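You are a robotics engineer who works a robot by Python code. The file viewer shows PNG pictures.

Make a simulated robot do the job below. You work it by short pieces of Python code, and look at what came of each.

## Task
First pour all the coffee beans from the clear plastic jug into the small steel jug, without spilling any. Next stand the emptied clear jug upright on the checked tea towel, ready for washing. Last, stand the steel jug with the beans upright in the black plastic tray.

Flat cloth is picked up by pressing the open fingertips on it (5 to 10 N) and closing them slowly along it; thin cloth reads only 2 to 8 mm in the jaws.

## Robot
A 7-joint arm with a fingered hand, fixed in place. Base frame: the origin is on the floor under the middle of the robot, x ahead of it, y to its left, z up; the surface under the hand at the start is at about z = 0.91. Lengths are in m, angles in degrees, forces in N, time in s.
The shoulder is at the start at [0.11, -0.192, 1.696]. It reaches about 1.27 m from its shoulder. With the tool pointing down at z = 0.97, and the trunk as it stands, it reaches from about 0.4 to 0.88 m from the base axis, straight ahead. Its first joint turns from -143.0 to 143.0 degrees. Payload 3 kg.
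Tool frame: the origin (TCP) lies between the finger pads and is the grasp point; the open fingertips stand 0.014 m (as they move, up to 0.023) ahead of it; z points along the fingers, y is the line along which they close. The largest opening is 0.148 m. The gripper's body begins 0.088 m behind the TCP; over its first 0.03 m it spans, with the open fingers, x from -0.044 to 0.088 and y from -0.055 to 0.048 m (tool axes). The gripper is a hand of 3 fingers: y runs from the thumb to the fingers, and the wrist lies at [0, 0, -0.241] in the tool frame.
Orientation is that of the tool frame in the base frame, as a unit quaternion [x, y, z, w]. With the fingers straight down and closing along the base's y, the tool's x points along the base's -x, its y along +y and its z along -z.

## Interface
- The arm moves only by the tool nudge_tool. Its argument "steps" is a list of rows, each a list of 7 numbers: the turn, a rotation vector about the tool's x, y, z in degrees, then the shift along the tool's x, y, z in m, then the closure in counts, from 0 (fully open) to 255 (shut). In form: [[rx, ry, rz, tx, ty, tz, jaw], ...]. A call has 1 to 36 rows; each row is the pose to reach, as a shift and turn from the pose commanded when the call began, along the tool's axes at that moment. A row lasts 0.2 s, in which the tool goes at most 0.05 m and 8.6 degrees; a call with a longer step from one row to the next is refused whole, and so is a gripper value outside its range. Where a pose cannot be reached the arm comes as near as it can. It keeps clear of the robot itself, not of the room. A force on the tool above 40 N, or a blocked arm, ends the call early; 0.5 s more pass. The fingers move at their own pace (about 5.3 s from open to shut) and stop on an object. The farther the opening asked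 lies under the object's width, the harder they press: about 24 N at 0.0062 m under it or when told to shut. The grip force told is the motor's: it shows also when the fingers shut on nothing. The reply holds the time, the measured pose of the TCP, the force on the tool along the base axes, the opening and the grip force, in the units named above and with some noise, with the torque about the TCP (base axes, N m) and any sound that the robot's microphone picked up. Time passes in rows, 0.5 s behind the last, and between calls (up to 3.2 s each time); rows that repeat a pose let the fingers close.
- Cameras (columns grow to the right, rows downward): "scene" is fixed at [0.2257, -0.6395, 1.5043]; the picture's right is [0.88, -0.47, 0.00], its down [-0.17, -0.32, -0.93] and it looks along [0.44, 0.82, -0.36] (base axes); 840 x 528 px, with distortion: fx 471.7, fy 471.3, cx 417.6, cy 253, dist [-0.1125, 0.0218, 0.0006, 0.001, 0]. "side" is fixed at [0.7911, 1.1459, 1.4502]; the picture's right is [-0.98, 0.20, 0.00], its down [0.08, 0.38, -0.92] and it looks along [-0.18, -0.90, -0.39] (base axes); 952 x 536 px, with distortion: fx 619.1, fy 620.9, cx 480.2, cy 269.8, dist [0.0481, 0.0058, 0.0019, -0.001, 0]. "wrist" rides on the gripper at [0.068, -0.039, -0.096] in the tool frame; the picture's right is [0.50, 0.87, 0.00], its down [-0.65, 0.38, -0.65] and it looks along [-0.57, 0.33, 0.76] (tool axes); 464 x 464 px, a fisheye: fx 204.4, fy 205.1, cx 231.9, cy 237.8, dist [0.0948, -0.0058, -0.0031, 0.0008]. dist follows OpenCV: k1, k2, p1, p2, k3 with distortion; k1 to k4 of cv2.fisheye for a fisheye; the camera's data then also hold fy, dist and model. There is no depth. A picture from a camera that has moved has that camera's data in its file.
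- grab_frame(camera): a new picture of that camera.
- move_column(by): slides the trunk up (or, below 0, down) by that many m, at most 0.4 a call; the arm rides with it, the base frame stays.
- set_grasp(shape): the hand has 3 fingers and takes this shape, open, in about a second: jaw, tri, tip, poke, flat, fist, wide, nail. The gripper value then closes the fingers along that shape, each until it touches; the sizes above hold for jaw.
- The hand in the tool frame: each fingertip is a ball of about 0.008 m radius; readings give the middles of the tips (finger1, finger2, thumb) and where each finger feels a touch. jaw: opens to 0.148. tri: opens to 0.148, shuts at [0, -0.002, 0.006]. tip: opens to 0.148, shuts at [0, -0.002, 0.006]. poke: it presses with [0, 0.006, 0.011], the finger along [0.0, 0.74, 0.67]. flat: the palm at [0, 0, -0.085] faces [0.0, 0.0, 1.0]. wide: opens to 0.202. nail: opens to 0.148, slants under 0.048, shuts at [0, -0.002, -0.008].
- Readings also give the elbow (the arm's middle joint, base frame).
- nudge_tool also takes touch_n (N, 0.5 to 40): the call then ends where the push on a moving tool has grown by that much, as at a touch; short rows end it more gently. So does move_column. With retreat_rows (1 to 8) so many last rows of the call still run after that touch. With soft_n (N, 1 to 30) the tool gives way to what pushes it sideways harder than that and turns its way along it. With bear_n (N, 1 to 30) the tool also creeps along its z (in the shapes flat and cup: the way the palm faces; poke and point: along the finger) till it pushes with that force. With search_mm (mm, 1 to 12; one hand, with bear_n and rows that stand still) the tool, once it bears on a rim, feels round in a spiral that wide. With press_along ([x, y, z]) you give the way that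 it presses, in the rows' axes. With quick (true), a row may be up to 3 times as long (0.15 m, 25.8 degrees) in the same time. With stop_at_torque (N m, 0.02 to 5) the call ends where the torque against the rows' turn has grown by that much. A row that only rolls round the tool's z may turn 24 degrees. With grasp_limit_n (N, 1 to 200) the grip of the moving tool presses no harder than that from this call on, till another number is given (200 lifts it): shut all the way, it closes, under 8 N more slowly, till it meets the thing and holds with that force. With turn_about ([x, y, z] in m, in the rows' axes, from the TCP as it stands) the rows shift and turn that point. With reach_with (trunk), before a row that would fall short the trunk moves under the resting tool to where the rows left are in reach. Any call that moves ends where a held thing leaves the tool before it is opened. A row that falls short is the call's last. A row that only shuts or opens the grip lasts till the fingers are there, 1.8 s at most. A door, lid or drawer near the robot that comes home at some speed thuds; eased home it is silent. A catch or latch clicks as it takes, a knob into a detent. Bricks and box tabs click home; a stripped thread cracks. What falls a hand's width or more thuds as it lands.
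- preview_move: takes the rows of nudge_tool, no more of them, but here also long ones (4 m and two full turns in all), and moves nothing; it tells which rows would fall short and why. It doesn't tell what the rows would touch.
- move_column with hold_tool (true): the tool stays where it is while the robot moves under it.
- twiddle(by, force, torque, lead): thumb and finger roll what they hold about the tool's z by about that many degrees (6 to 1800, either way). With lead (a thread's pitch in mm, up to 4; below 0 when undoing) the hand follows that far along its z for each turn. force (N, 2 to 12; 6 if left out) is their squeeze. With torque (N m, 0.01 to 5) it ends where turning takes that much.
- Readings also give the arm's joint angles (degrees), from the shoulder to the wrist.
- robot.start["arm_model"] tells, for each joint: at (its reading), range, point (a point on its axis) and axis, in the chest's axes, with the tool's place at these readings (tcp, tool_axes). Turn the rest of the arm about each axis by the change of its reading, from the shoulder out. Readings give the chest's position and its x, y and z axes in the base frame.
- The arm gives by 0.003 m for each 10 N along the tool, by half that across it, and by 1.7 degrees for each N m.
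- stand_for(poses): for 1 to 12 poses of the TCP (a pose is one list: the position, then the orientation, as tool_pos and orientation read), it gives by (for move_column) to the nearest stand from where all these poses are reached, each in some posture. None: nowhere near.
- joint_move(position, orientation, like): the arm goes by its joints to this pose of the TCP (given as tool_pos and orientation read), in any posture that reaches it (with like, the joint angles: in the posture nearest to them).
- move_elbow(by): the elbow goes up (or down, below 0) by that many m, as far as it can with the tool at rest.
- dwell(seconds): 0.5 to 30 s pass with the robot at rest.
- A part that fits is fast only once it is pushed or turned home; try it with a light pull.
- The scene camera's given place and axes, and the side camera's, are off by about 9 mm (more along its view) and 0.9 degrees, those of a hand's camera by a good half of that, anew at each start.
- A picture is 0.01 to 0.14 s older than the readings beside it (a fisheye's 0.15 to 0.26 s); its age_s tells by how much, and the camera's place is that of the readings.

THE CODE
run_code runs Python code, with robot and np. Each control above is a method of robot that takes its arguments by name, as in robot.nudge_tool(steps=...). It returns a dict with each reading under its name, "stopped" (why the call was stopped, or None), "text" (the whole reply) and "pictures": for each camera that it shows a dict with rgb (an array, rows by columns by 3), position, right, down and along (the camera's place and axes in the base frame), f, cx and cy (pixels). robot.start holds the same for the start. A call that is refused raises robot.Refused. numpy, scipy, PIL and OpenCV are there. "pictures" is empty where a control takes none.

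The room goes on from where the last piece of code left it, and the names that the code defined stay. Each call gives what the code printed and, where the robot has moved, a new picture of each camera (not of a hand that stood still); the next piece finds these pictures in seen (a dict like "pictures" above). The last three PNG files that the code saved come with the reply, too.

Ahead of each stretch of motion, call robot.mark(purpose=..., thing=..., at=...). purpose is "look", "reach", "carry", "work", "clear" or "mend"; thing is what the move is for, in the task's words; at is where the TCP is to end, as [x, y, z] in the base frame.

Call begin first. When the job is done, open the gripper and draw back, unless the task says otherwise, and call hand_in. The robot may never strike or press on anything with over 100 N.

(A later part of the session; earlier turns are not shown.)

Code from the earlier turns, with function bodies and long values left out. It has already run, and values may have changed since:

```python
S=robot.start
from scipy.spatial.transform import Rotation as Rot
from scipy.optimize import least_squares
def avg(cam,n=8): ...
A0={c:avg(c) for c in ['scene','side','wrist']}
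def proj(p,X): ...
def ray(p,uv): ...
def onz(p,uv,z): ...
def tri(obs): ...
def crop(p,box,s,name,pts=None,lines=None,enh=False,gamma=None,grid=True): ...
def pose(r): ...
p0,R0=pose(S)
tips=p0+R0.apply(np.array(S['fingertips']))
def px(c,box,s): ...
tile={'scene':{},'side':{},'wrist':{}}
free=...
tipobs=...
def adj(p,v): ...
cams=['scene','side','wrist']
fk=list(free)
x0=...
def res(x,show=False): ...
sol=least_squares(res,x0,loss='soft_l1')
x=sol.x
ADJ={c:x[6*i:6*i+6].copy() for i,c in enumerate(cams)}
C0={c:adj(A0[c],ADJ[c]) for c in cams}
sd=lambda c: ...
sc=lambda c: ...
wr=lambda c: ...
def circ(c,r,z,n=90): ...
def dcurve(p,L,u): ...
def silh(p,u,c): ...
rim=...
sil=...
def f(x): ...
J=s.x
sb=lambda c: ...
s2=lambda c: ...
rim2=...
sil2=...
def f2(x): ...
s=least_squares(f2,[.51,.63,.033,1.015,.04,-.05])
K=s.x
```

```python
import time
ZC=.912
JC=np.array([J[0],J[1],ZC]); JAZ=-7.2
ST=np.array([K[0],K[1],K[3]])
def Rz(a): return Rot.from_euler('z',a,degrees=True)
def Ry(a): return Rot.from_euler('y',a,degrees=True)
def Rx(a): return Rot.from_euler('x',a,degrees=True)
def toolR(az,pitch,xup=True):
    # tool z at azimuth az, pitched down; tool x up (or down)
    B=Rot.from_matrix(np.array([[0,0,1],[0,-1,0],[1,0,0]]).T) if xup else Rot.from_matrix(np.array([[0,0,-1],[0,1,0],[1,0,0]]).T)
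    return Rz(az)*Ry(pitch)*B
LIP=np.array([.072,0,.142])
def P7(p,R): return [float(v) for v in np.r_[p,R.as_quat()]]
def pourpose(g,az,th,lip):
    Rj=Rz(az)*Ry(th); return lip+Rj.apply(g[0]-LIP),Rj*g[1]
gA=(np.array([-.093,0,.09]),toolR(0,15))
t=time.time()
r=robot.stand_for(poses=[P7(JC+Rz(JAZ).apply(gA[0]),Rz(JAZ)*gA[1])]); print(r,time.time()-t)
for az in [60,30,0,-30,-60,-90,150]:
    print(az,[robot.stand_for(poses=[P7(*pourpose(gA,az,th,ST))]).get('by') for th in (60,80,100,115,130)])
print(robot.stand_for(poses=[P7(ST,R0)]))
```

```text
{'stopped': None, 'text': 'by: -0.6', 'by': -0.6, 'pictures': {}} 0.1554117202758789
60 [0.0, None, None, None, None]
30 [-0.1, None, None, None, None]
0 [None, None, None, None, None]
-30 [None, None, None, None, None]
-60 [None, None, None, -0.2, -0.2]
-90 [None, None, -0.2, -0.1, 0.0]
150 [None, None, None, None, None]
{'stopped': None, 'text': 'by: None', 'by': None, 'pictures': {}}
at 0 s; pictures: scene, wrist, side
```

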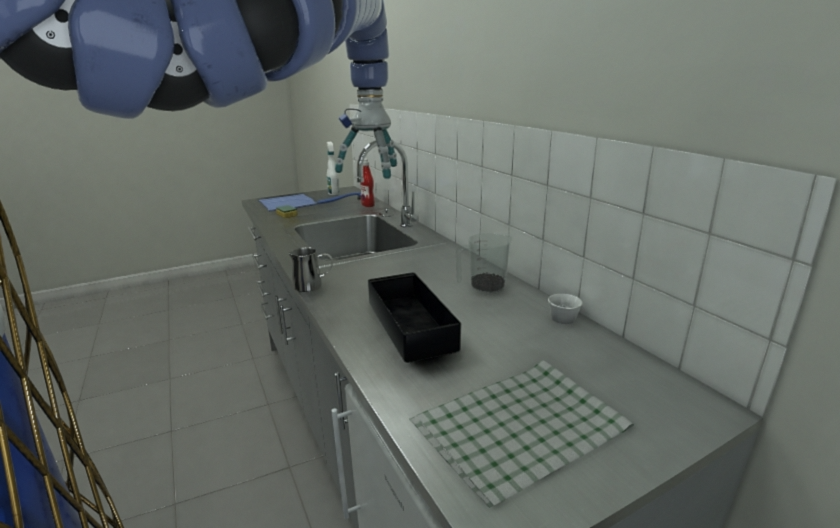

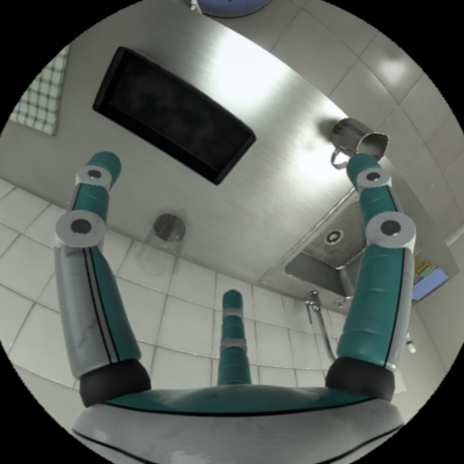

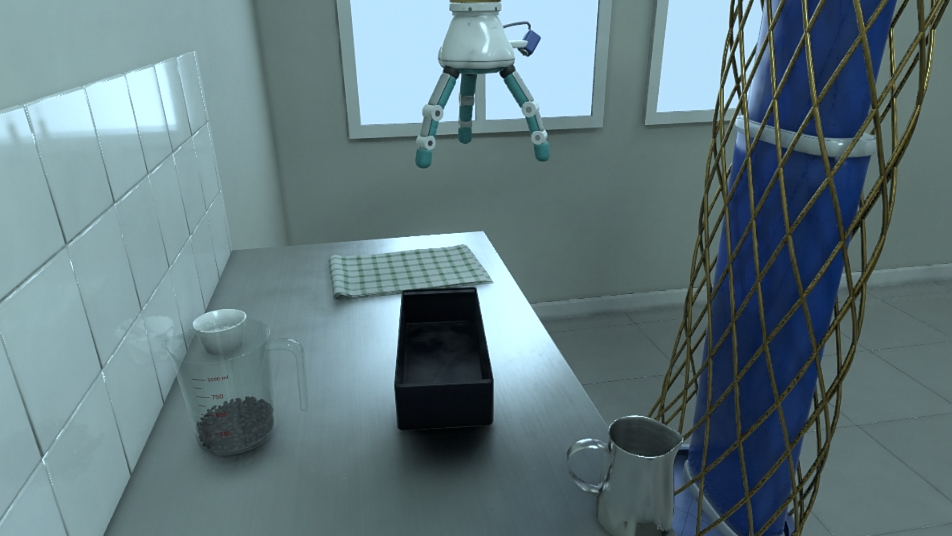

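```python
AM=S['arm_model']; Q0=np.array(AM['at']); AX=np.array(AM['axis']); PT=np.array(AM['point']); RG=np.array(AM['range'])
CH0=np.array(S['chest position']); CHR=np.array(S['chest axes']).T
TA=np.array(AM['tool_axes']).T
def rod(v):
    a=np.linalg.norm(v)
    if a<1e-12: return np.eye(3)
    k=v/a;Kx=np.array([[0,-k[2],k[1]],[k[2],0,-k[0]],[-k[1],k[0],0]]);return np.eye(3)+np.sin(a)*Kx+(1-np.cos(a))*Kx@Kx
def fkin(q,dz=0):
    R=np.eye(3);t=np.zeros(3);pts=[]
    for i in range(7):
        pts.append(R@PT[i]+t)
        Ri=rod(AX[i]*np.radians(q[i]-Q0[i])); t=R@(PT[i]-Ri@PT[i])+t; R=R@Ri
    pts.append(R@np.array(AM['tcp'])+t)
    pts=np.array(pts)@CHR.T+CH0+[0,0,dz]
    return pts,CHR@R@TA
print(fkin(Q0))
# true wrist reach by stand_for
for az in [0,30,45,55,65,75,85]:
    out=[]
    for pitch in (0,30,60,90):
        R=toolR(az,pitch); best=None
        lo,hi=.6,1.1
        for i in range(6):
            d=(lo+hi)/2
            w=np.array([.11+d*np.cos(np.radians(az)),-.192+d*np.sin(np.radians(az)),1.2])
            b=robot.stand_for(poses=[P7(w+R.apply([0,0,.241]),R)])['by']
            if b is None: hi=d
            else: lo=d;best=(round(d,3),b)
        out.append(best)
    print(az,out)
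```

```text
(array([[ 0.10966188, -0.19178296,  1.69583535],
       [ 0.22983204, -0.16861768,  1.52200176],
       [ 0.36502191, -0.10840822,  1.56903303],
       [ 0.5135209 ,  0.1681022 ,  1.62079577],
       [ 0.55203648,  0.23720384,  1.6289088 ],
       [ 0.64015522,  0.39528476,  1.53330941],
       [ 0.64024122,  0.39527276,  1.47330903],
       [ 0.64039789,  0.39523662,  1.29260808]]), array([[-1.00000532e+00,  2.00190000e-04,  9.00000000e-04],
       [ 1.99440000e-04,  1.00000002e+00, -1.00000000e-04],
       [-9.00040000e-04, -1.00380000e-04, -1.00000534e+00]]))
0 [(0.889, -0.4), (0.889, -0.3), (0.873, -0.3), (0.85, -0.3)]
30 [(0.889, -0.4), (0.889, -0.3), (0.873, -0.3), (0.85, -0.3)]
45 [(0.889, -0.4), (0.889, -0.3), (0.873, -0.3), (0.85, -0.3)]
55 [(0.889, -0.4), (0.889, -0.3), (0.873, -0.3), (0.85, -0.3)]
65 [(0.889, -0.4), (0.889, -0.3), (0.873, -0.3), (0.85, -0.3)]
75 [(0.889, -0.4), (0.889, -0.3), (0.873, -0.3), (0.85, -0.3)]
85 [(0.889, -0.4), (0.889, -0.3), (0.873, -0.3), (0.85, -0.3)]
at 0 s; pictures: scene, wrist, side
```

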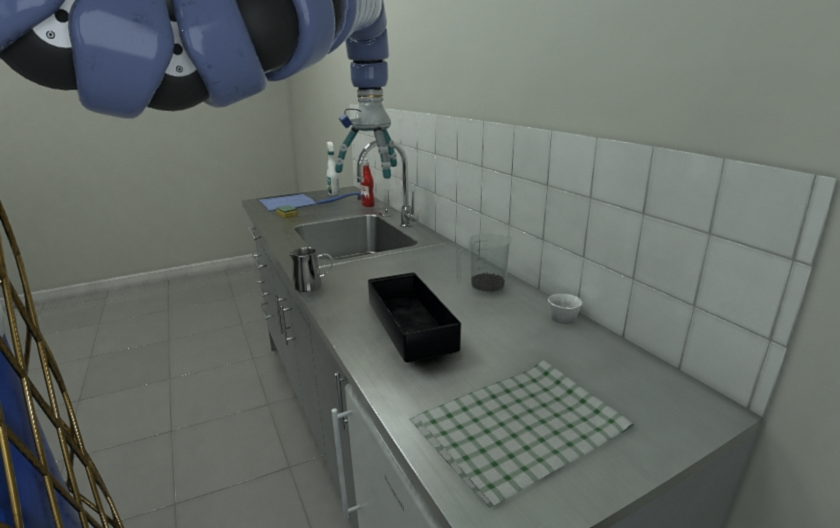

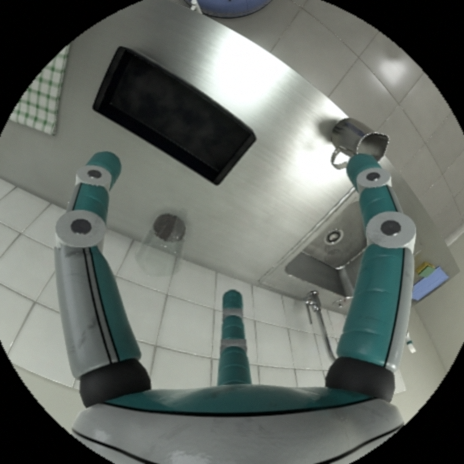

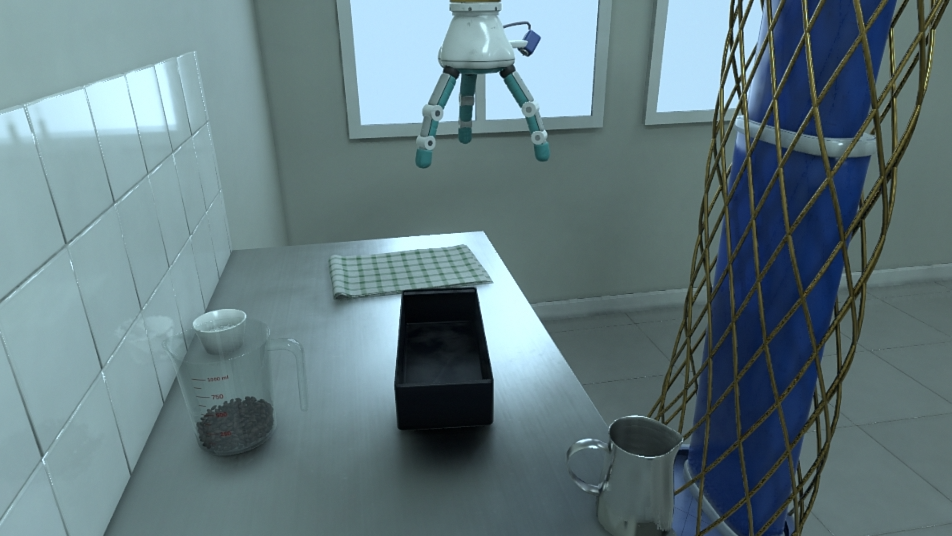

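```python
gB=(np.array([-.089,0.004,.075]),toolR(90,15))
def jugpose(g,c,az): return c+Rz(az).apply(g[0]),Rz(az)*g[1]
G=jugpose(gB,JC,JAZ); print(G[0],G[1].as_matrix().round(2))
print(robot.stand_for(poses=[P7(*G)])['by'])
for az in [10,0,-15,-30,-50]:
    print(az,[robot.stand_for(poses=[P7(*pourpose(gB,az,th,ST+[0,0,.08*(th<70)]))]).get('by') for th in (0,30,60,80,100,115,130,145)])
TW=np.array([.69,-.135,ZC+.005])
print([(az,robot.stand_for(poses=[P7(*jugpose(gB,TW,az))])['by']) for az in (0,-20,-40,-60,-80,-100)])
def rows_to(p0,R0,poses,jaws):
    if np.isscalar(jaws): jaws=[jaws]*len(poses)
    return [[float(v) for v in np.r_[(R0.inv()*R).as_rotvec(degrees=True),R0.inv().apply(p-p0)]]+[float(j)] for (p,R),j in zip(poses,jaws)]
r=robot.preview_move(steps=rows_to(p0,R0,[(G[0]+[0,-.08,.25],G[1]),(G[0]+[0,0,.25],G[1])],0)); print({k:v for k,v in r.items() if k!='pictures'})
# finger joints from the start pictures
for n,a,b in [('base',(647,425),(315,440)),('knuckle',(782,650),(210,608)),('distal',(836,820),(176,732))]:
    X,e=tri([(C0['side'],px(a,(400,0),6)),(C0['scene'],px(b,(320,80),9))]); t=R0.inv().apply(X-p0); print(n,t.round(4),np.hypot(*t[:2]).round(4),e)
crop(C0['scene'],(0,0,420,200),3,'a.png',lines=[fkin(Q0)[0][2:]],pts=fkin(Q0)[0][2:])
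```

```text
[0.89259251 0.39425257 0.987     ] [[ 0.03  0.99  0.12]
 [ 0.26 -0.13  0.96]
 [ 0.97 -0.   -0.26]]
-0.6
10 [-0.1, -0.1, -0.1, -0.2, -0.3, -0.4, -0.5, -0.5]
0 [-0.1, -0.1, 0.0, -0.1, -0.2, -0.3, -0.3, -0.4]
-15 [-0.2, -0.1, 0.0, -0.1, -0.1, -0.2, -0.2, -0.3]
-30 [-0.3, -0.2, -0.1, -0.1, -0.1, -0.1, -0.1, -0.2]
-50 [-0.5, -0.4, -0.2, -0.2, -0.1, -0.1, -0.1, -0.1]
[(0, 0.0), (-20, 0.0), (-40, 0.0), (-60, 0.0), (-80, 0.0), (-100, 0.0)]
{'stopped': None, 'text': 'every row is in reach\nfingertips at the last pose, as now bent (base frame): [[0.935, 0.413, 1.304], [0.93, 0.377, 1.167], [0.81, 0.41, 1.236]]', 'every row is in reach': '', 'fingertips at the last pose, as now bent (base frame)': [[0.935, 0.413, 1.304], [0.93, 0.377, 1.167], [0.81, 0.41, 1.236]]}
base [ 0.0328  0.0198 -0.0896] 0.0383 [array([-0.1, -0.1]), array([-0.1,  0.1])]
knuckle [ 0.0593  0.0298 -0.0477] 0.0664 [array([0.9, 0.1]), array([ 0.4, -0. ])]
distal [ 0.0694  0.0354 -0.0153] 0.0779 [array([0.5, 0. ]), array([0.3, 0. ])]
at 0 s; pictures: scene, wrist, side, a.png
```

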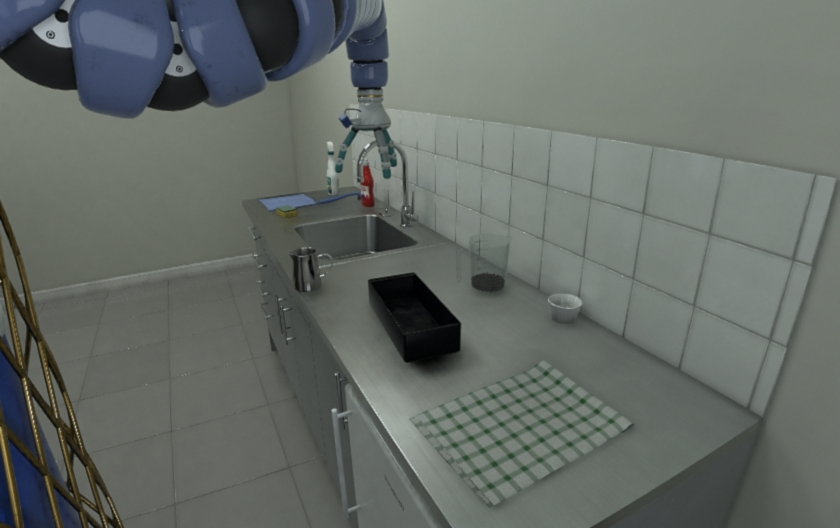

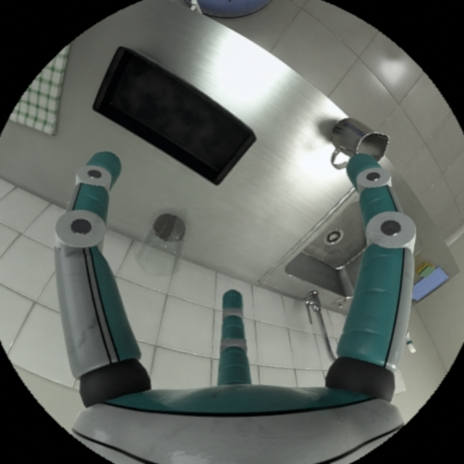

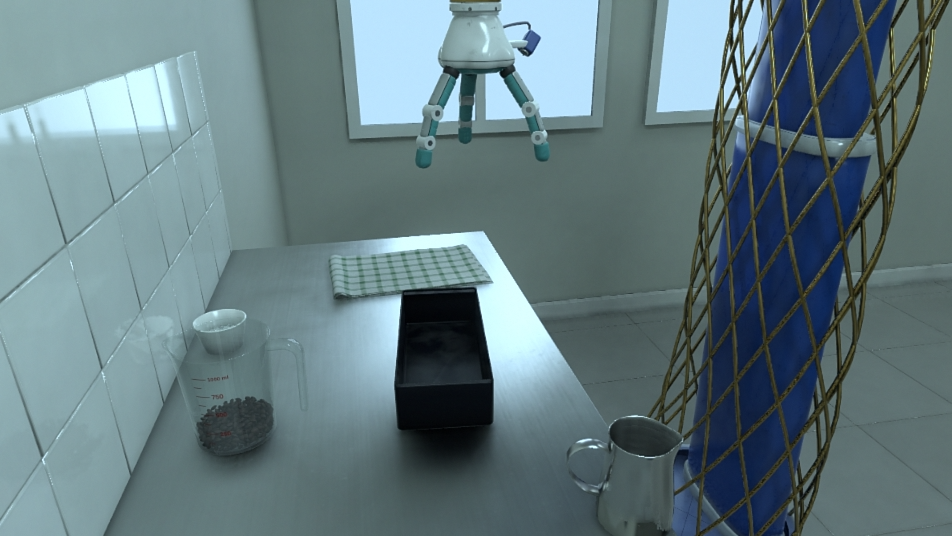

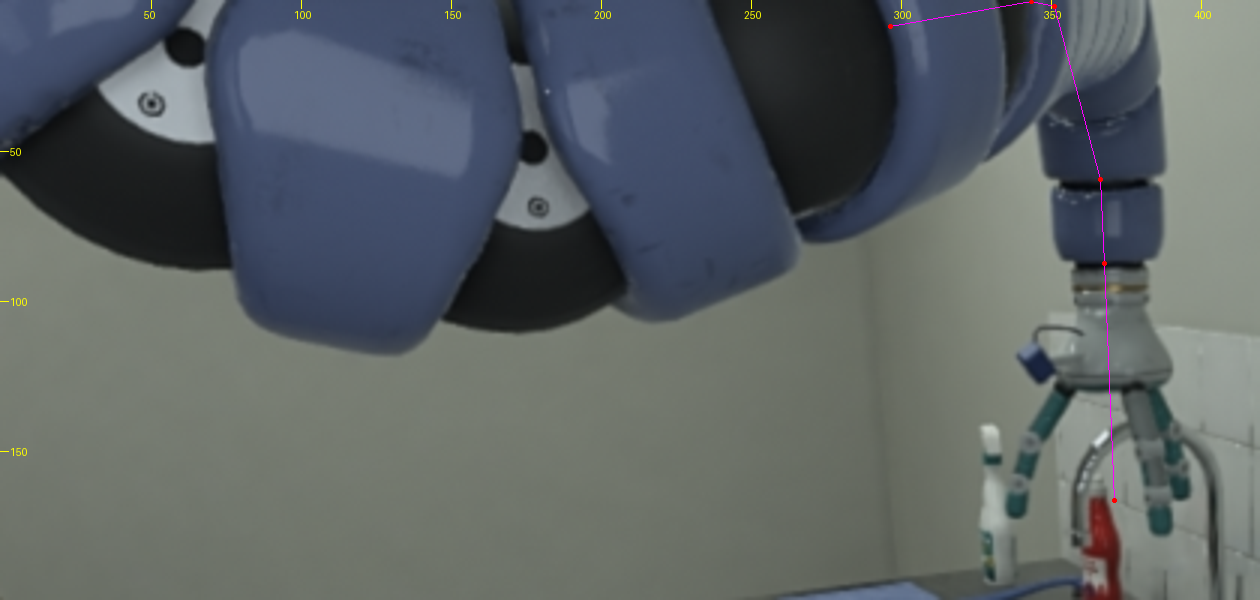

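```python
NS=np.round(np.linalg.norm(AX,axis=1)).astype(int); UA=AX/np.linalg.norm(AX,axis=1)[:,None]
D=.0795
# direction of the link leaving the last joint of each group
dirs={5:TA[:,2]}
dirs[3]=UA[4]
dirs[2]=rod(-UA[3]*np.radians(Q0[3])*4)@dirs[3]
dirs[1]=rod(-UA[2]*np.radians(Q0[2])*2)@dirs[2]
JT=[]
for i in range(7):
    ps=[PT[i]]
    if NS[i]>1:
        d=dirs[i]
        for k in range(NS[i]-1):
            d=rod(-UA[i]*np.radians(Q0[i]))@d; ps.insert(0,ps[0]-D*d)
    JT+=[(i,p) for p in ps]
print([round(np.linalg.norm(JT[k+1][1]-JT[k][1]),4) for k in range(len(JT)-1)])
def fkin(q,dz=0):
    R=np.eye(3);t=np.zeros(3);pts=[]
    Rs=[rod(UA[i]*np.radians(q[i]-Q0[i])) for i in range(7)]
    for i,p in JT:
        pts.append(R@p+t)
        Ri=Rs[i]; t=R@(p-Ri@p)+t; R=R@Ri
    pts.append(R@np.array(AM['tcp'])+t)
    return np.array(pts)@CHR.T+CH0+[0,0,dz],CHR@R@TA
pts=fkin(Q0)[0]; print(pts.round(3))
RAD=np.interp(np.arange(16),[0,3,10,13,14,15],[.11,.1,.075,.055,.045,.0])
crop(C0['scene'],(0,0,420,200),3,'a.png',lines=[pts[2:],(pts-np.c_[0*RAD,0*RAD,RAD])[2:12]],pts=pts[2:])
def ik(p,R,q0,dz,w=1e-3):
    M=R.as_matrix()
    def f(q):
        P,Rq=fkin(q,dz); E=M.T@Rq
        return np.r_[(P[-1]-p)*100,(E-np.eye(3)).ravel()*20,(q-q0)*NS*w]
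    s=least_squares(f,np.clip(q0,RG[:,0]+.01,RG[:,1]-.01),bounds=(RG[:,0],RG[:,1]))
    return s.x,np.linalg.norm(s.fun[:12])/100
TRC=np.array([.6802,.2846]); TRAZ=-7.4
def clear(P):
    # clearance of arm spheres to counter, tray, ramekin, wall
    Q=P[1:15];r=RAD[1:15]
    def box(c,h,az=0):
        L=Rz(-az).apply(Q-c); return (np.linalg.norm(np.maximum(np.abs(L)-h,0),axis=1)-r).min()
    return np.array([box([.785,.8,.456],[.308,1.15,.456]),box([*TRC,.947],[.066,.153,.035],TRAZ),box([1.037,.127,.936],[.04,.04,.025]),(1.09-Q[:,0]-r).min(),box([.514,.64,.966],[.04,.04,.055])])
np.set_printoptions(suppress=True,linewidth=170,precision=4)
for pitch in (15,25):
  for azo in (90,80):
    g=(np.array([-.089,0.0,.08]),toolR(azo,pitch)); G=jugpose(g,JC,JAZ)
    for dz in (-.2,-.3,-.35,-.4,-.5,-.6):
        q,e=ik(*G,np.array([0,25,-10,0,-70,-20,0.]),dz); print(pitch,azo,dz,q.round(1),round(e,4),clear(fkin(q,dz)[0]).round(3))
```

```text
[np.float64(0.085), np.float64(0.0795), np.float64(0.0795), np.float64(0.0796), np.float64(0.0795), np.float64(0.0797), np.float64(0.0795), np.float64(0.0795), np.float64(0.0795), np.float64(0.0795), np.float64(0.0679), np.float64(0.0795), np.float64(0.0795), np.float64(0.06)]
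[[ 0.11  -0.192  1.696]
 [ 0.11  -0.192  1.611]
 [ 0.156 -0.183  1.547]
 [ 0.23  -0.169  1.522]
 [ 0.304 -0.154  1.547]
 [ 0.365 -0.108  1.569]
 [ 0.401 -0.039  1.585]
 [ 0.438  0.03   1.599]
 [ 0.476  0.099  1.611]
 [ 0.514  0.168  1.621]
 [ 0.552  0.237  1.629]
 [ 0.585  0.296  1.636]
 [ 0.62   0.359  1.601]
 [ 0.64   0.395  1.533]
 [ 0.64   0.395  1.473]
 [ 0.64   0.395  1.293]]
15 90 -0.2 [-22.8  25.5   2.   -1.8  84.8 -20.  -15.5] 0.0069 [0.084 0.08  0.117 0.18  0.448]
15 90 -0.3 [ -5.6  24.5  -9.5   3.5  68.3 -19.8   7.1] 0.0 [0.082 0.071 0.108 0.172 0.452]
15 90 -0.35 [ -1.9  24.9 -12.2   4.7  63.6 -20.2  14.5] 0.0 [0.064 0.065 0.108 0.172 0.452]
15 90 -0.4 [  0.1  25.7 -13.7   5.4  60.8 -20.7  20.5] 0.0 [0.032 0.061 0.108 0.172 0.452]
15 90 -0.5 [  0.6  27.9 -14.1   6.1  59.3 -21.7  29.9] 0.0 [-0.025  0.054  0.108  0.172  0.452]
15 90 -0.6 [ -2.9  31.  -11.4   5.7  61.4 -22.8  35.9] 0.0 [-0.069  0.048  0.108  0.172  0.452]
15 80 -0.2 [ -4.4  20.8 -11.6   4.7  65.1 -15.4   5. ] 0.0 [0.082 0.046 0.139 0.205 0.428]
15 80 -0.3 [  5.4  21.1 -19.    7.   48.  -16.5  22.3] 0.0 [0.057 0.041 0.139 0.205 0.428]
15 80 -0.35 [  7.8  21.8 -21.1   7.7  43.3 -17.2  28.8] 0.0 [0.028 0.039 0.139 0.205 0.428]
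15 80 -0.4 [  9.   22.8 -22.3   8.3  40.5 -18.   34.7] 0.0 [-0.002  0.036  0.139  0.205  0.428]
15 80 -0.5 [  8.6  25.4 -22.2   9.1  39.4 -19.4  44.5] 0.0 [-0.06   0.029  0.139  0.205  0.428]
15 80 -0.6 [  5.2  28.7 -19.4   9.1  42.7 -20.8  51.9] 0.0 [-0.086  0.025  0.139  0.205  0.428]
25 90 -0.2 [-23.7  26.6   1.8  -1.4  70.6 -19.7  -4. ] 0.0018 [0.112 0.111 0.132 0.172 0.446]
25 90 -0.3 [ -5.3  25.8 -10.6   3.6  55.1 -20.5  18.1] 0.0 [0.111 0.101 0.131 0.17  0.447]
25 90 -0.35 [ -2.7  26.5 -12.6   4.4  52.4 -21.3  23.9] 0.0 [0.096 0.091 0.131 0.17  0.447]
25 90 -0.4 [ -1.5  27.5 -13.4   4.9  51.3 -22.   28.6] 0.0 [0.065 0.082 0.131 0.17  0.447]
25 90 -0.5 [ -2.8  30.1 -12.4   5.1  52.4 -23.5  35.4] 0.0 [0.008 0.068 0.131 0.17  0.447]
25 90 -0.6 [ -8.9  33.6  -7.8   3.8  55.3 -24.9  38.1] 0.0 [-0.036  0.057  0.131  0.17   0.447]
25 80 -0.2 [ -2.1  22.  -14.2   4.8  46.6 -16.   21.1] 0.0 [0.111 0.088 0.154 0.201 0.424]
25 80 -0.3 [  5.3  23.  -19.9   6.6  35.7 -18.   34.5] 0.0 [0.093 0.08  0.154 0.201 0.424]
25 80 -0.35 [  6.8  23.9 -21.2   7.3  33.5 -19.1  39.6] 0.0 [0.061 0.073 0.154 0.201 0.424]
25 80 -0.4 [  7.2  25.  -21.6   7.8  32.9 -20.1  44.1] 0.0 [0.031 0.067 0.154 0.201 0.424]
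25 80 -0.5 [  5.4  27.9 -20.2   8.3  35.2 -21.9  51.4] 0.0 [-0.021  0.053  0.154  0.201  0.424]
25 80 -0.6 [  0.7  31.3 -16.2   7.8  40.4 -23.4  55.9] 0.0 [-0.061  0.044  0.154  0.201  0.424]
at 0 s; pictures: a.png
```

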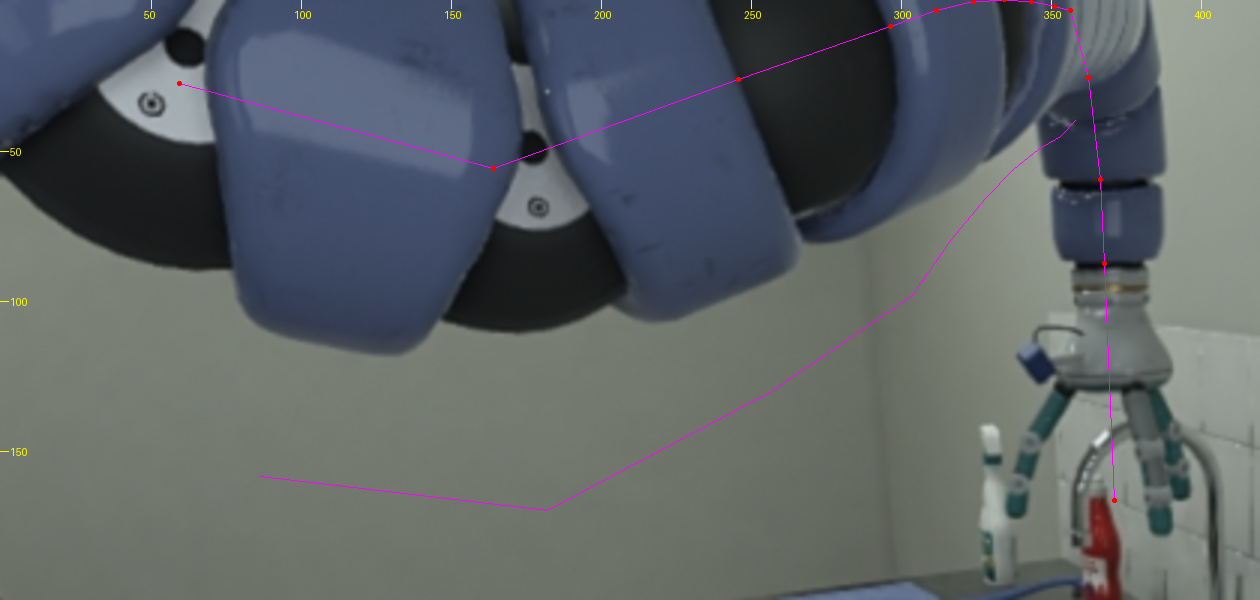

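```python
RAD=np.interp(np.arange(16),[0,3,10,13,14,15],[.068,.066,.058,.052,.045,.0])
gB=(np.array([-.0885,0.002,.074]),toolR(90,12))
G=jugpose(gB,JC,JAZ); PRE=(G[0]+G[1].apply([0,0,-.07]),G[1])
dz=-.3
from scipy.spatial.transform import Slerp
def lerp(a,b,s):
    return a[0]+(b[0]-a[0])*s, a[1]*Rot.from_rotvec((a[1].inv()*b[1]).as_rotvec()*s)
def sim(q,poses,dz,name,all=False):
    cm=np.ones(5);em=0
    for P in poses:
        q,e=ik(*P,q,dz); cm=np.minimum(cm,clear(fkin(q,dz)[0])); em=max(em,e)
        if all: print('  ',q.round(1),round(e,4))
    print(name,q.round(1),round(em,4),cm.round(3)); return q
seg=lambda a,b,n=8:[lerp(a,b,s) for s in np.linspace(0,1,n+1)[1:]]
q=sim(Q0,seg((p0,R0),(PRE[0]+[0,0,.3],PRE[1])),0,'pre')
qg=sim(q,seg(PRE,G,2),dz,'grasp')
for az in (-15,-25):
    up=(G[0]+[-.03,0,.13],G[1]); P1=pourpose(gB,az,70,ST+[0,0,.06])
    q=sim(qg,seg(G,up,2)+seg(up,P1),dz,'to pour %d'%az)
    q=sim(q,[pourpose(gB,az,t,ST) for t in (85,100,115,130,145)],dz,'pour',True)
    for taz in (-10,-40,-70):
        T=jugpose(gB,TW,taz); Tu=(T[0]+[0,0,.12],T[1])
        qt=sim(q,[P1]+seg(P1,Tu)+[T,(T[0]+T[1].apply([0,0,-.06]),T[1])],dz,'towel %d'%taz)
for pitch in (60,65,70,75):
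    for d in (-.3,-.4):
        qs,e=ik(np.array([.514,.64,.995]),toolR(64,pitch),np.array([-50,32,0,0,0,-25,0.]),d); print(pitch,d,qs.round(1),round(e,4),clear(fkin(qs,d)[0]).round(3))
```

```text
pre [ 17.   24.8 -21.2   1.3  69.2 -18.9   0.5] 0.0 [0.381 0.335 0.356 0.181 0.484]
grasp [ -4.   25.8 -10.4   0.5  77.5 -18.9  -3.9] 0.0 [0.067 0.076 0.101 0.174 0.452]
to pour -15 [-29.1  13.7 -36.   19.6  -8.9 -19.1 119.7] 0.0 [0.106 0.107 0.152 0.189 0.196]
   [-24.3  12.6 -34.8  18.5   2.2 -17.8 126. ] 0.0
   [-19.3  13.4 -34.1  17.3  10.2 -17.1 138.1] 0.0
   [-15.2  14.2 -32.8  16.   19.3 -15.9 149. ] 0.0
   [-12.4  14.9 -31.   14.6  29.4 -14.4 158.3] 0.0
   [-10.8  15.4 -28.9  13.3  40.3 -12.8 165.7] 0.0
pour [-10.8  15.4 -28.9  13.3  40.3 -12.8 165.7] 0.0 [0.081 0.09  0.444 0.466 0.153]
towel -10 [ 38.7   7.3   3.   27.7 106.3 -39.   42. ] 0.0 [-0.008  0.193  0.498  0.472  0.198]
towel -40 [ 38.    0.2   9.3  37.   93.3 -27.9  58.7] 0.0555 [0.028 0.195 0.48  0.503 0.198]
towel -70 [  5.2  -6.3   6.7  37.   40.4 -13.5  71.5] 0.138 [-0.002  0.205  0.452  0.46   0.198]
to pour -25 [-34.   14.6 -34.9  18.8 -23.6 -15.7 133.3] 0.0 [0.104 0.103 0.152 0.189 0.186]
   [-30.   12.8 -34.5  18.6 -12.3 -14.4 136.6] 0.0
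   [-25.2  12.7 -34.8  18.3  -5.2 -14.2 145.8] 0.0
   [-20.6  12.6 -34.7  17.7   2.5 -13.6 154.8] 0.0
   [-16.5  12.4 -34.   16.9  10.9 -12.6 163.3] 0.0
   [-13.1  12.1 -33.   15.9  20.1 -11.3 170.9] 0.0
pour [-13.1  12.1 -33.   15.9  20.1 -11.3 170.9] 0.0 [0.109 0.124 0.491 0.501 0.155]
towel -10 [ 32.4   7.5  11.5  27.4 116.9 -35.7  38.7] 0.004 [0.014 0.191 0.499 0.472 0.198]
towel -40 [ 38.    0.2   9.3  37.   93.3 -27.9  58.7] 0.0626 [0.028 0.187 0.473 0.502 0.198]
towel -70 [  5.2  -6.3   6.7  37.   40.4 -13.5  71.5] 0.135 [-0.002  0.177  0.452  0.46   0.198]
60 -0.3 [-106.1   32.6   28.5    0.5    1.7  -22.5   73.4] 0.0 [0.195 0.214 0.635 0.571 0.092]
60 -0.4 [-62.8  26.1  -1.   14.7  -0.8 -35.7  90.3] 0.0 [0.16  0.214 0.617 0.571 0.092]
65 -0.3 [-98.4  32.8  23.3   0.4  -0.5 -24.4  76.7] 0.0 [0.202 0.221 0.64  0.564 0.096]
65 -0.4 [-95.6  34.6  21.    2.1  -4.3 -28.1  77.9] 0.0 [0.202 0.221 0.64  0.564 0.096]
70 -0.3 [-88.2  33.2  16.5  -0.1  -2.1 -25.9  80.8] 0.0 [0.208 0.228 0.645 0.558 0.1  ]
70 -0.4 [-84.   35.4  13.3   0.6  -4.8 -29.   82.4] 0.0 [0.208 0.228 0.645 0.558 0.1  ]
75 -0.3 [-64.3  32.9   0.1   0.3  -0.  -28.3  90. ] 0.0002 [0.213 0.235 0.65  0.551 0.104]
75 -0.4 [-64.1  35.3   0.    0.4  -0.  -30.5  90.1] 0.0063 [0.211 0.232 0.648 0.555 0.102]
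at 0 s; pictures: none, as the robot has not moved
```

```python
for dz in (-.2,-.15,-.1):
  print('dz',dz)
  for az in (-5,-15):
    up=(G[0]+[0,0,dz+.3],G[1]); P1=pourpose(gB,az,70,ST+[0,0,.06])
    q=sim(qg,seg(up,P1),dz,'to pour %d'%az)
    q=sim(q,[pourpose(gB,az,t,ST) for t in (85,100,115,135)],dz,'pour')
  for taz in (0,-20,-40):
        T=jugpose(gB,TW+[.02,0,0],taz); Tu=(T[0]+[0,0,.12],T[1])
        qt=sim(q,[P1]+seg(P1,Tu)+[T,(T[0]+T[1].apply([0,0,-.06]),T[1])],dz,'towel %d'%taz)
  for pitch in (65,70):
        qs,e=ik(np.array([.514,.64,.995]),toolR(64,pitch),np.array([-64,30,0,0,0,-25,90.]),dz); print(pitch,dz,qs.round(1),round(e,4),clear(fkin(qs,dz)[0]).round(3))
def smooth(n): 
    s=np.linspace(0,1,n+1)[1:]; return s*s*(3-2*s)
PRE1=(PRE[0]+[0,0,.3],PRE[1])
poses=[lerp((p0,R0),PRE1,s) for s in smooth(24)]
rows=rows_to(p0,R0,poses,165)
print(np.abs(np.linalg.norm(np.diff(np.array(rows)[:,:3],axis=0),axis=1)).max(),PRE1[0])
print(robot.preview_move(steps=rows)['text'])
```

```text
dz -0.2
to pour -5 [-20.3  10.4 -36.   17.9   8.  -20.7 100.5] 0.0 [0.173 0.127 0.216 0.228 0.199]
pour [-13.3  17.4 -22.7   9.2  68.5 -14.9 136.4] 0.0 [0.136 0.1   0.425 0.444 0.154]
to pour -15 [-26.   10.4 -36.   18.2  -2.5 -16.6 107.4] 0.0 [0.165 0.123 0.217 0.232 0.192]
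pour [ -9.7  13.4 -28.7  11.8  48.1 -12.6 142.2] 0.0 [0.139 0.123 0.469 0.487 0.157]
towel 0 [ 19.6   8.8  16.1  20.2 116.  -39.   14.9] 0.0 [0.039 0.18  0.47  0.417 0.198]
towel -20 [ 42.    2.7  -2.5  28.7  87.  -39.   30.9] 0.0 [0.055 0.197 0.499 0.478 0.198]
towel -40 [ 30.2  -2.   15.4  34.1  95.7 -22.8  43.2] 0.0299 [0.072 0.194 0.488 0.515 0.198]
65 -0.2 [-64.   22.9  -0.1  11.6  -0.1 -30.1  90.1] 0.0 [0.202 0.221 0.64  0.564 0.096]
70 -0.2 [-63.8  25.4  -0.2   8.1  -0.2 -29.5  90.2] 0.0 [0.208 0.228 0.645 0.558 0.1  ]
dz -0.15
to pour -5 [-17.1   9.  -36.   16.5  10.9 -19.6  93.9] 0.0 [0.209 0.164 0.249 0.228 0.199]
pour [-14.9  17.4 -20.7   7.7  77.7 -14.9 126.3] 0.0 [0.163 0.108 0.426 0.444 0.154]
to pour -15 [-22.8   8.9 -36.   16.7   2.  -15.2 100.5] 0.0 [0.204 0.16  0.249 0.232 0.197]
pour [ -9.5  13.3 -27.1  10.3  59.1 -12.1 131.1] 0.0 [0.155 0.125 0.47  0.487 0.157]
towel 0 [ 16.8   8.2  16.8  18.7 113.3 -39.    7.2] 0.0 [0.072 0.18  0.47  0.416 0.198]
towel -20 [ 42.4   2.   -2.6  27.4  83.4 -39.   22.7] 0.0 [0.07  0.197 0.499 0.478 0.198]
towel -40 [ 27.   -2.9  15.1  32.3  96.2 -22.1  34.3] 0.0145 [0.072 0.204 0.504 0.515 0.198]
65 -0.15 [-64.   22.3  -0.   10.4  -0.1 -27.8  90.1] 0.0 [0.202 0.221 0.64  0.564 0.096]
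70 -0.15 [-63.9  25.1  -0.1   6.4  -0.1 -27.   90.1] 0.0 [0.208 0.228 0.645 0.558 0.1  ]
dz -0.1
to pour -5 [-12.4   7.8 -36.   14.4  14.5 -18.2  86.7] 0.0 [0.245 0.202 0.284 0.228 0.199]
pour [-18.   17.8 -17.8   5.8  88.9 -15.2 115.3] 0.0 [0.177 0.111 0.427 0.444 0.154]
to pour -15 [-18.2   7.7 -36.   14.7   7.5 -13.5  92.4] 0.0 [0.244 0.197 0.284 0.232 0.198]
pour [-10.8  13.7 -24.6   8.6  72.8 -11.8 118.5] 0.0 [0.17  0.128 0.47  0.487 0.157]
towel 0 [ 13.9   8.   17.2  16.8 110.1 -39.   -0.9] 0.0 [0.072 0.18  0.47  0.416 0.198]
towel -20 [ 43.2   1.6  -3.1  25.9  79.1 -39.   14.5] 0.0 [0.072 0.197 0.499 0.478 0.198]
towel -40 [ 34.4  -4.    0.3  31.   77.3 -29.7  22.7] 0.0 [0.072 0.214 0.514 0.515 0.198]
65 -0.1 [-64.   22.2  -0.    8.4  -0.1 -25.   90.1] 0.0 [0.202 0.221 0.64  0.564 0.096]
70 -0.1 [-64.   26.1  -0.    2.5  -0.1 -22.9  90.1] 0.0 [0.208 0.228 0.645 0.558 0.1  ]
7.371046518304908 [0.8843 0.3243 1.3006]
every row is in reach
fingertips at the last pose, as now bent (base frame): [[0.926, 0.339, 1.369], [0.922, 0.31, 1.23], [0.802, 0.34, 1.299]]
at 0 s; pictures: scene, wrist, side
```

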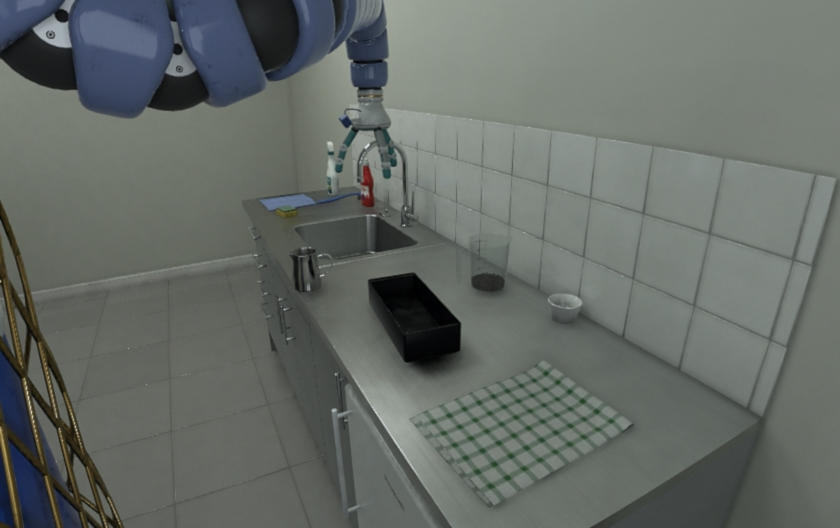

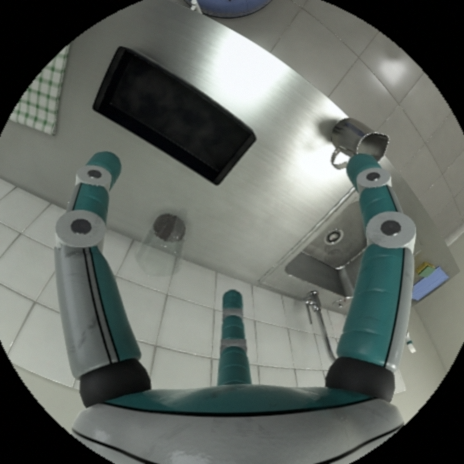

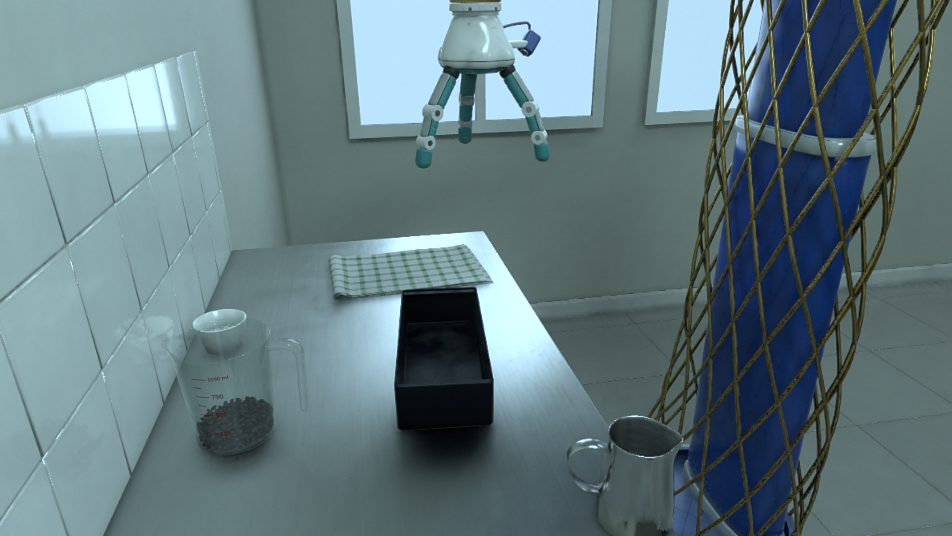

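```python
CMD=[p0.copy(),R0]
LAST=[S]
def show(r):
    LAST[0]=r; print(r['text'])
    p,R=pose(r); print('err mm',((p-CMD[0])*1000).round(1),'deg',(R*CMD[1].inv()).as_rotvec(degrees=True).round(2))
def go(poses,jaws,**kw):
    rows=rows_to(CMD[0],CMD[1],poses,jaws)
    r=robot.nudge_tool(steps=rows,**kw)
    if r['stopped']: CMD[0],CMD[1]=pose(r); print('STOPPED',r['stopped'])
    else: CMD[0],CMD[1]=poses[-1]
    show(r); return r
def prev(poses,jaws=0): 
    rows=rows_to(CMD[0],CMD[1],poses,jaws)
    allp=[tuple(CMD)]+list(poses)
    print('max step',max(np.linalg.norm(b[0]-a[0]) for a,b in zip(allp,allp[1:])),max(np.degrees((a[1].inv()*b[1]).magnitude()) for a,b in zip(allp,allp[1:])))
    print(robot.preview_move(steps=rows)['text'])
def qdz(r=None):
    r=r or LAST[0]; return np.array(r['joint angles']),r['chest position'][2]-CH0[2]
robot.mark(purpose='reach',thing='clear plastic jug',at=[float(v) for v in G[0]])
r=go(poses,[round(165*s) for s in np.linspace(0,1,25)[1:]])
q,dz=qdz(); print(fkin(q,dz)[0][-1],clear(fkin(q,dz-.3)[0]))
```

```text
time_s: 5.5
tool_pos: [0.8834, 0.323, 1.2994]
orientation: [0.582, 0.514, 0.472, -0.417]
ft_force: [-0.6, -0.6, 0.4]
torque: [0.0, 0.01, 0.0]
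gripper_width: 0.0519
grasp_force: 0.0
shape: jaw
fingertips: [[0.0291, 0.0169, 0.0068], [-0.0287, 0.0165, 0.0057], [0.0001, -0.0344, 0.0058]]
joint angles: [8.2, 21.0, -16.0, 7.6, 59.5, -22.0, 13.0]
elbow: [0.6137, -0.0793, 1.3417]
joints allow a turn about the tool's z of: [210.0, -190.0]
trunk travel left (down, up): [-0.814, 0.076]
chest position: [0.0031, -0.0014, 1.6107]
chest axes: [[1.0, 0.0, -0.0022], [0.0, 1.0, 0.0007], [0.0022, -0.0007, 1.0]]
err mm [-0.9 -1.3 -1.2] deg [ 0.09 -0.    0.11]
[0.8794 0.3254 1.302 ] [0.0717 0.0943 0.1153 0.1876 0.498 ]
at 5 s; pictures: scene, wrist, side
```

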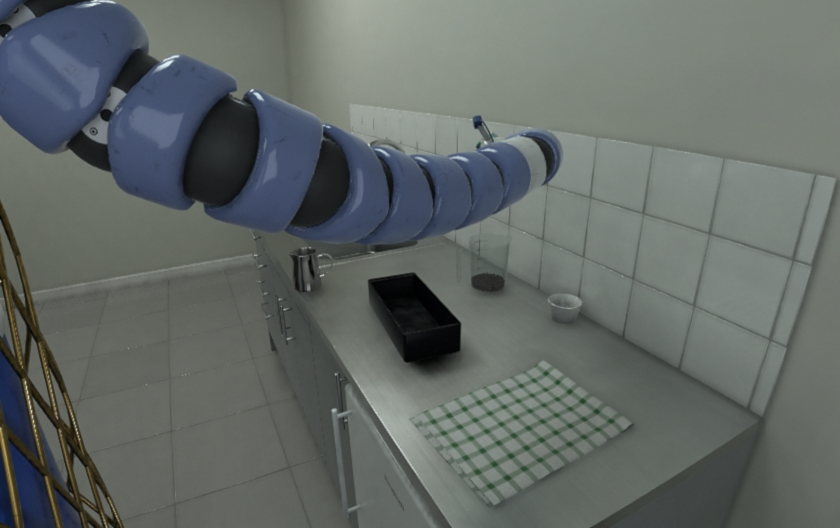

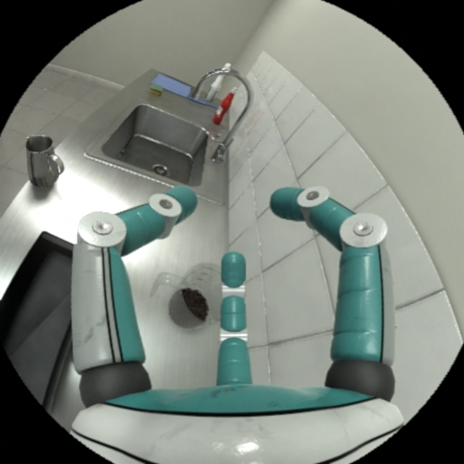

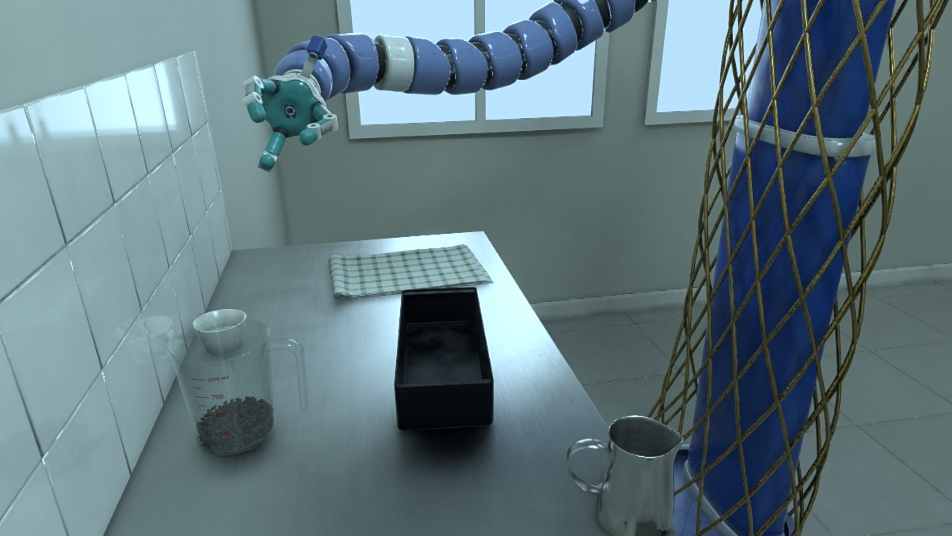

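```python
WR=R0.inv().apply(ADJ['wrist'][:3]); WT=R0.inv().apply(ADJ['wrist'][3:])
def cam(c,n=6):
    p=avg(c,n)
    if c=='wrist':
        R=pose(LAST[0])[1]; return adj(p,np.r_[R.apply(WR),R.apply(WT)])
    return adj(p,ADJ[c])
def jugmodel():
    rim=circ([0,0],J[2],.143,181); a=np.abs(np.degrees(np.arctan2(rim[:,1],rim[:,0])))
    rr=J[2]+(.072-J[2])*np.clip(1-a/36,0,1)**1.7; rim[:,:2]*=(rr/J[2])[:,None]
    h=[np.array([[-.058,y,.128],[-.085,y,.129],[-.093,y,.12],[-.093,y,.027]]) for y in(-.009,.009)]
    return [rim,circ([0,0],J[4],0.)]+h
JM=jugmodel()
def jl(c,R): return [c+R.apply(L) for L in JM]
STL=[circ(K[:2],K[2],K[3]),circ(K[:2],K[4],.912)]
C1={c:cam(c) for c in cams}; r1=LAST[0]
def tipsof(r): p,R=pose(r); return p+R.apply(np.array(r['fingertips']))
crop(C1['wrist'],(135,250,235,350),11,'a.png',lines=jl(JC,Rz(JAZ)),enh=(80,240))
crop(C1['wrist'],(10,120,90,200),11,'b.png',lines=STL)
crop(C1['side'],(230,25,350,180),7,'c.png',pts=tipsof(r1))
```

```text
at 5 s; pictures: a.png, b.png, c.png
```

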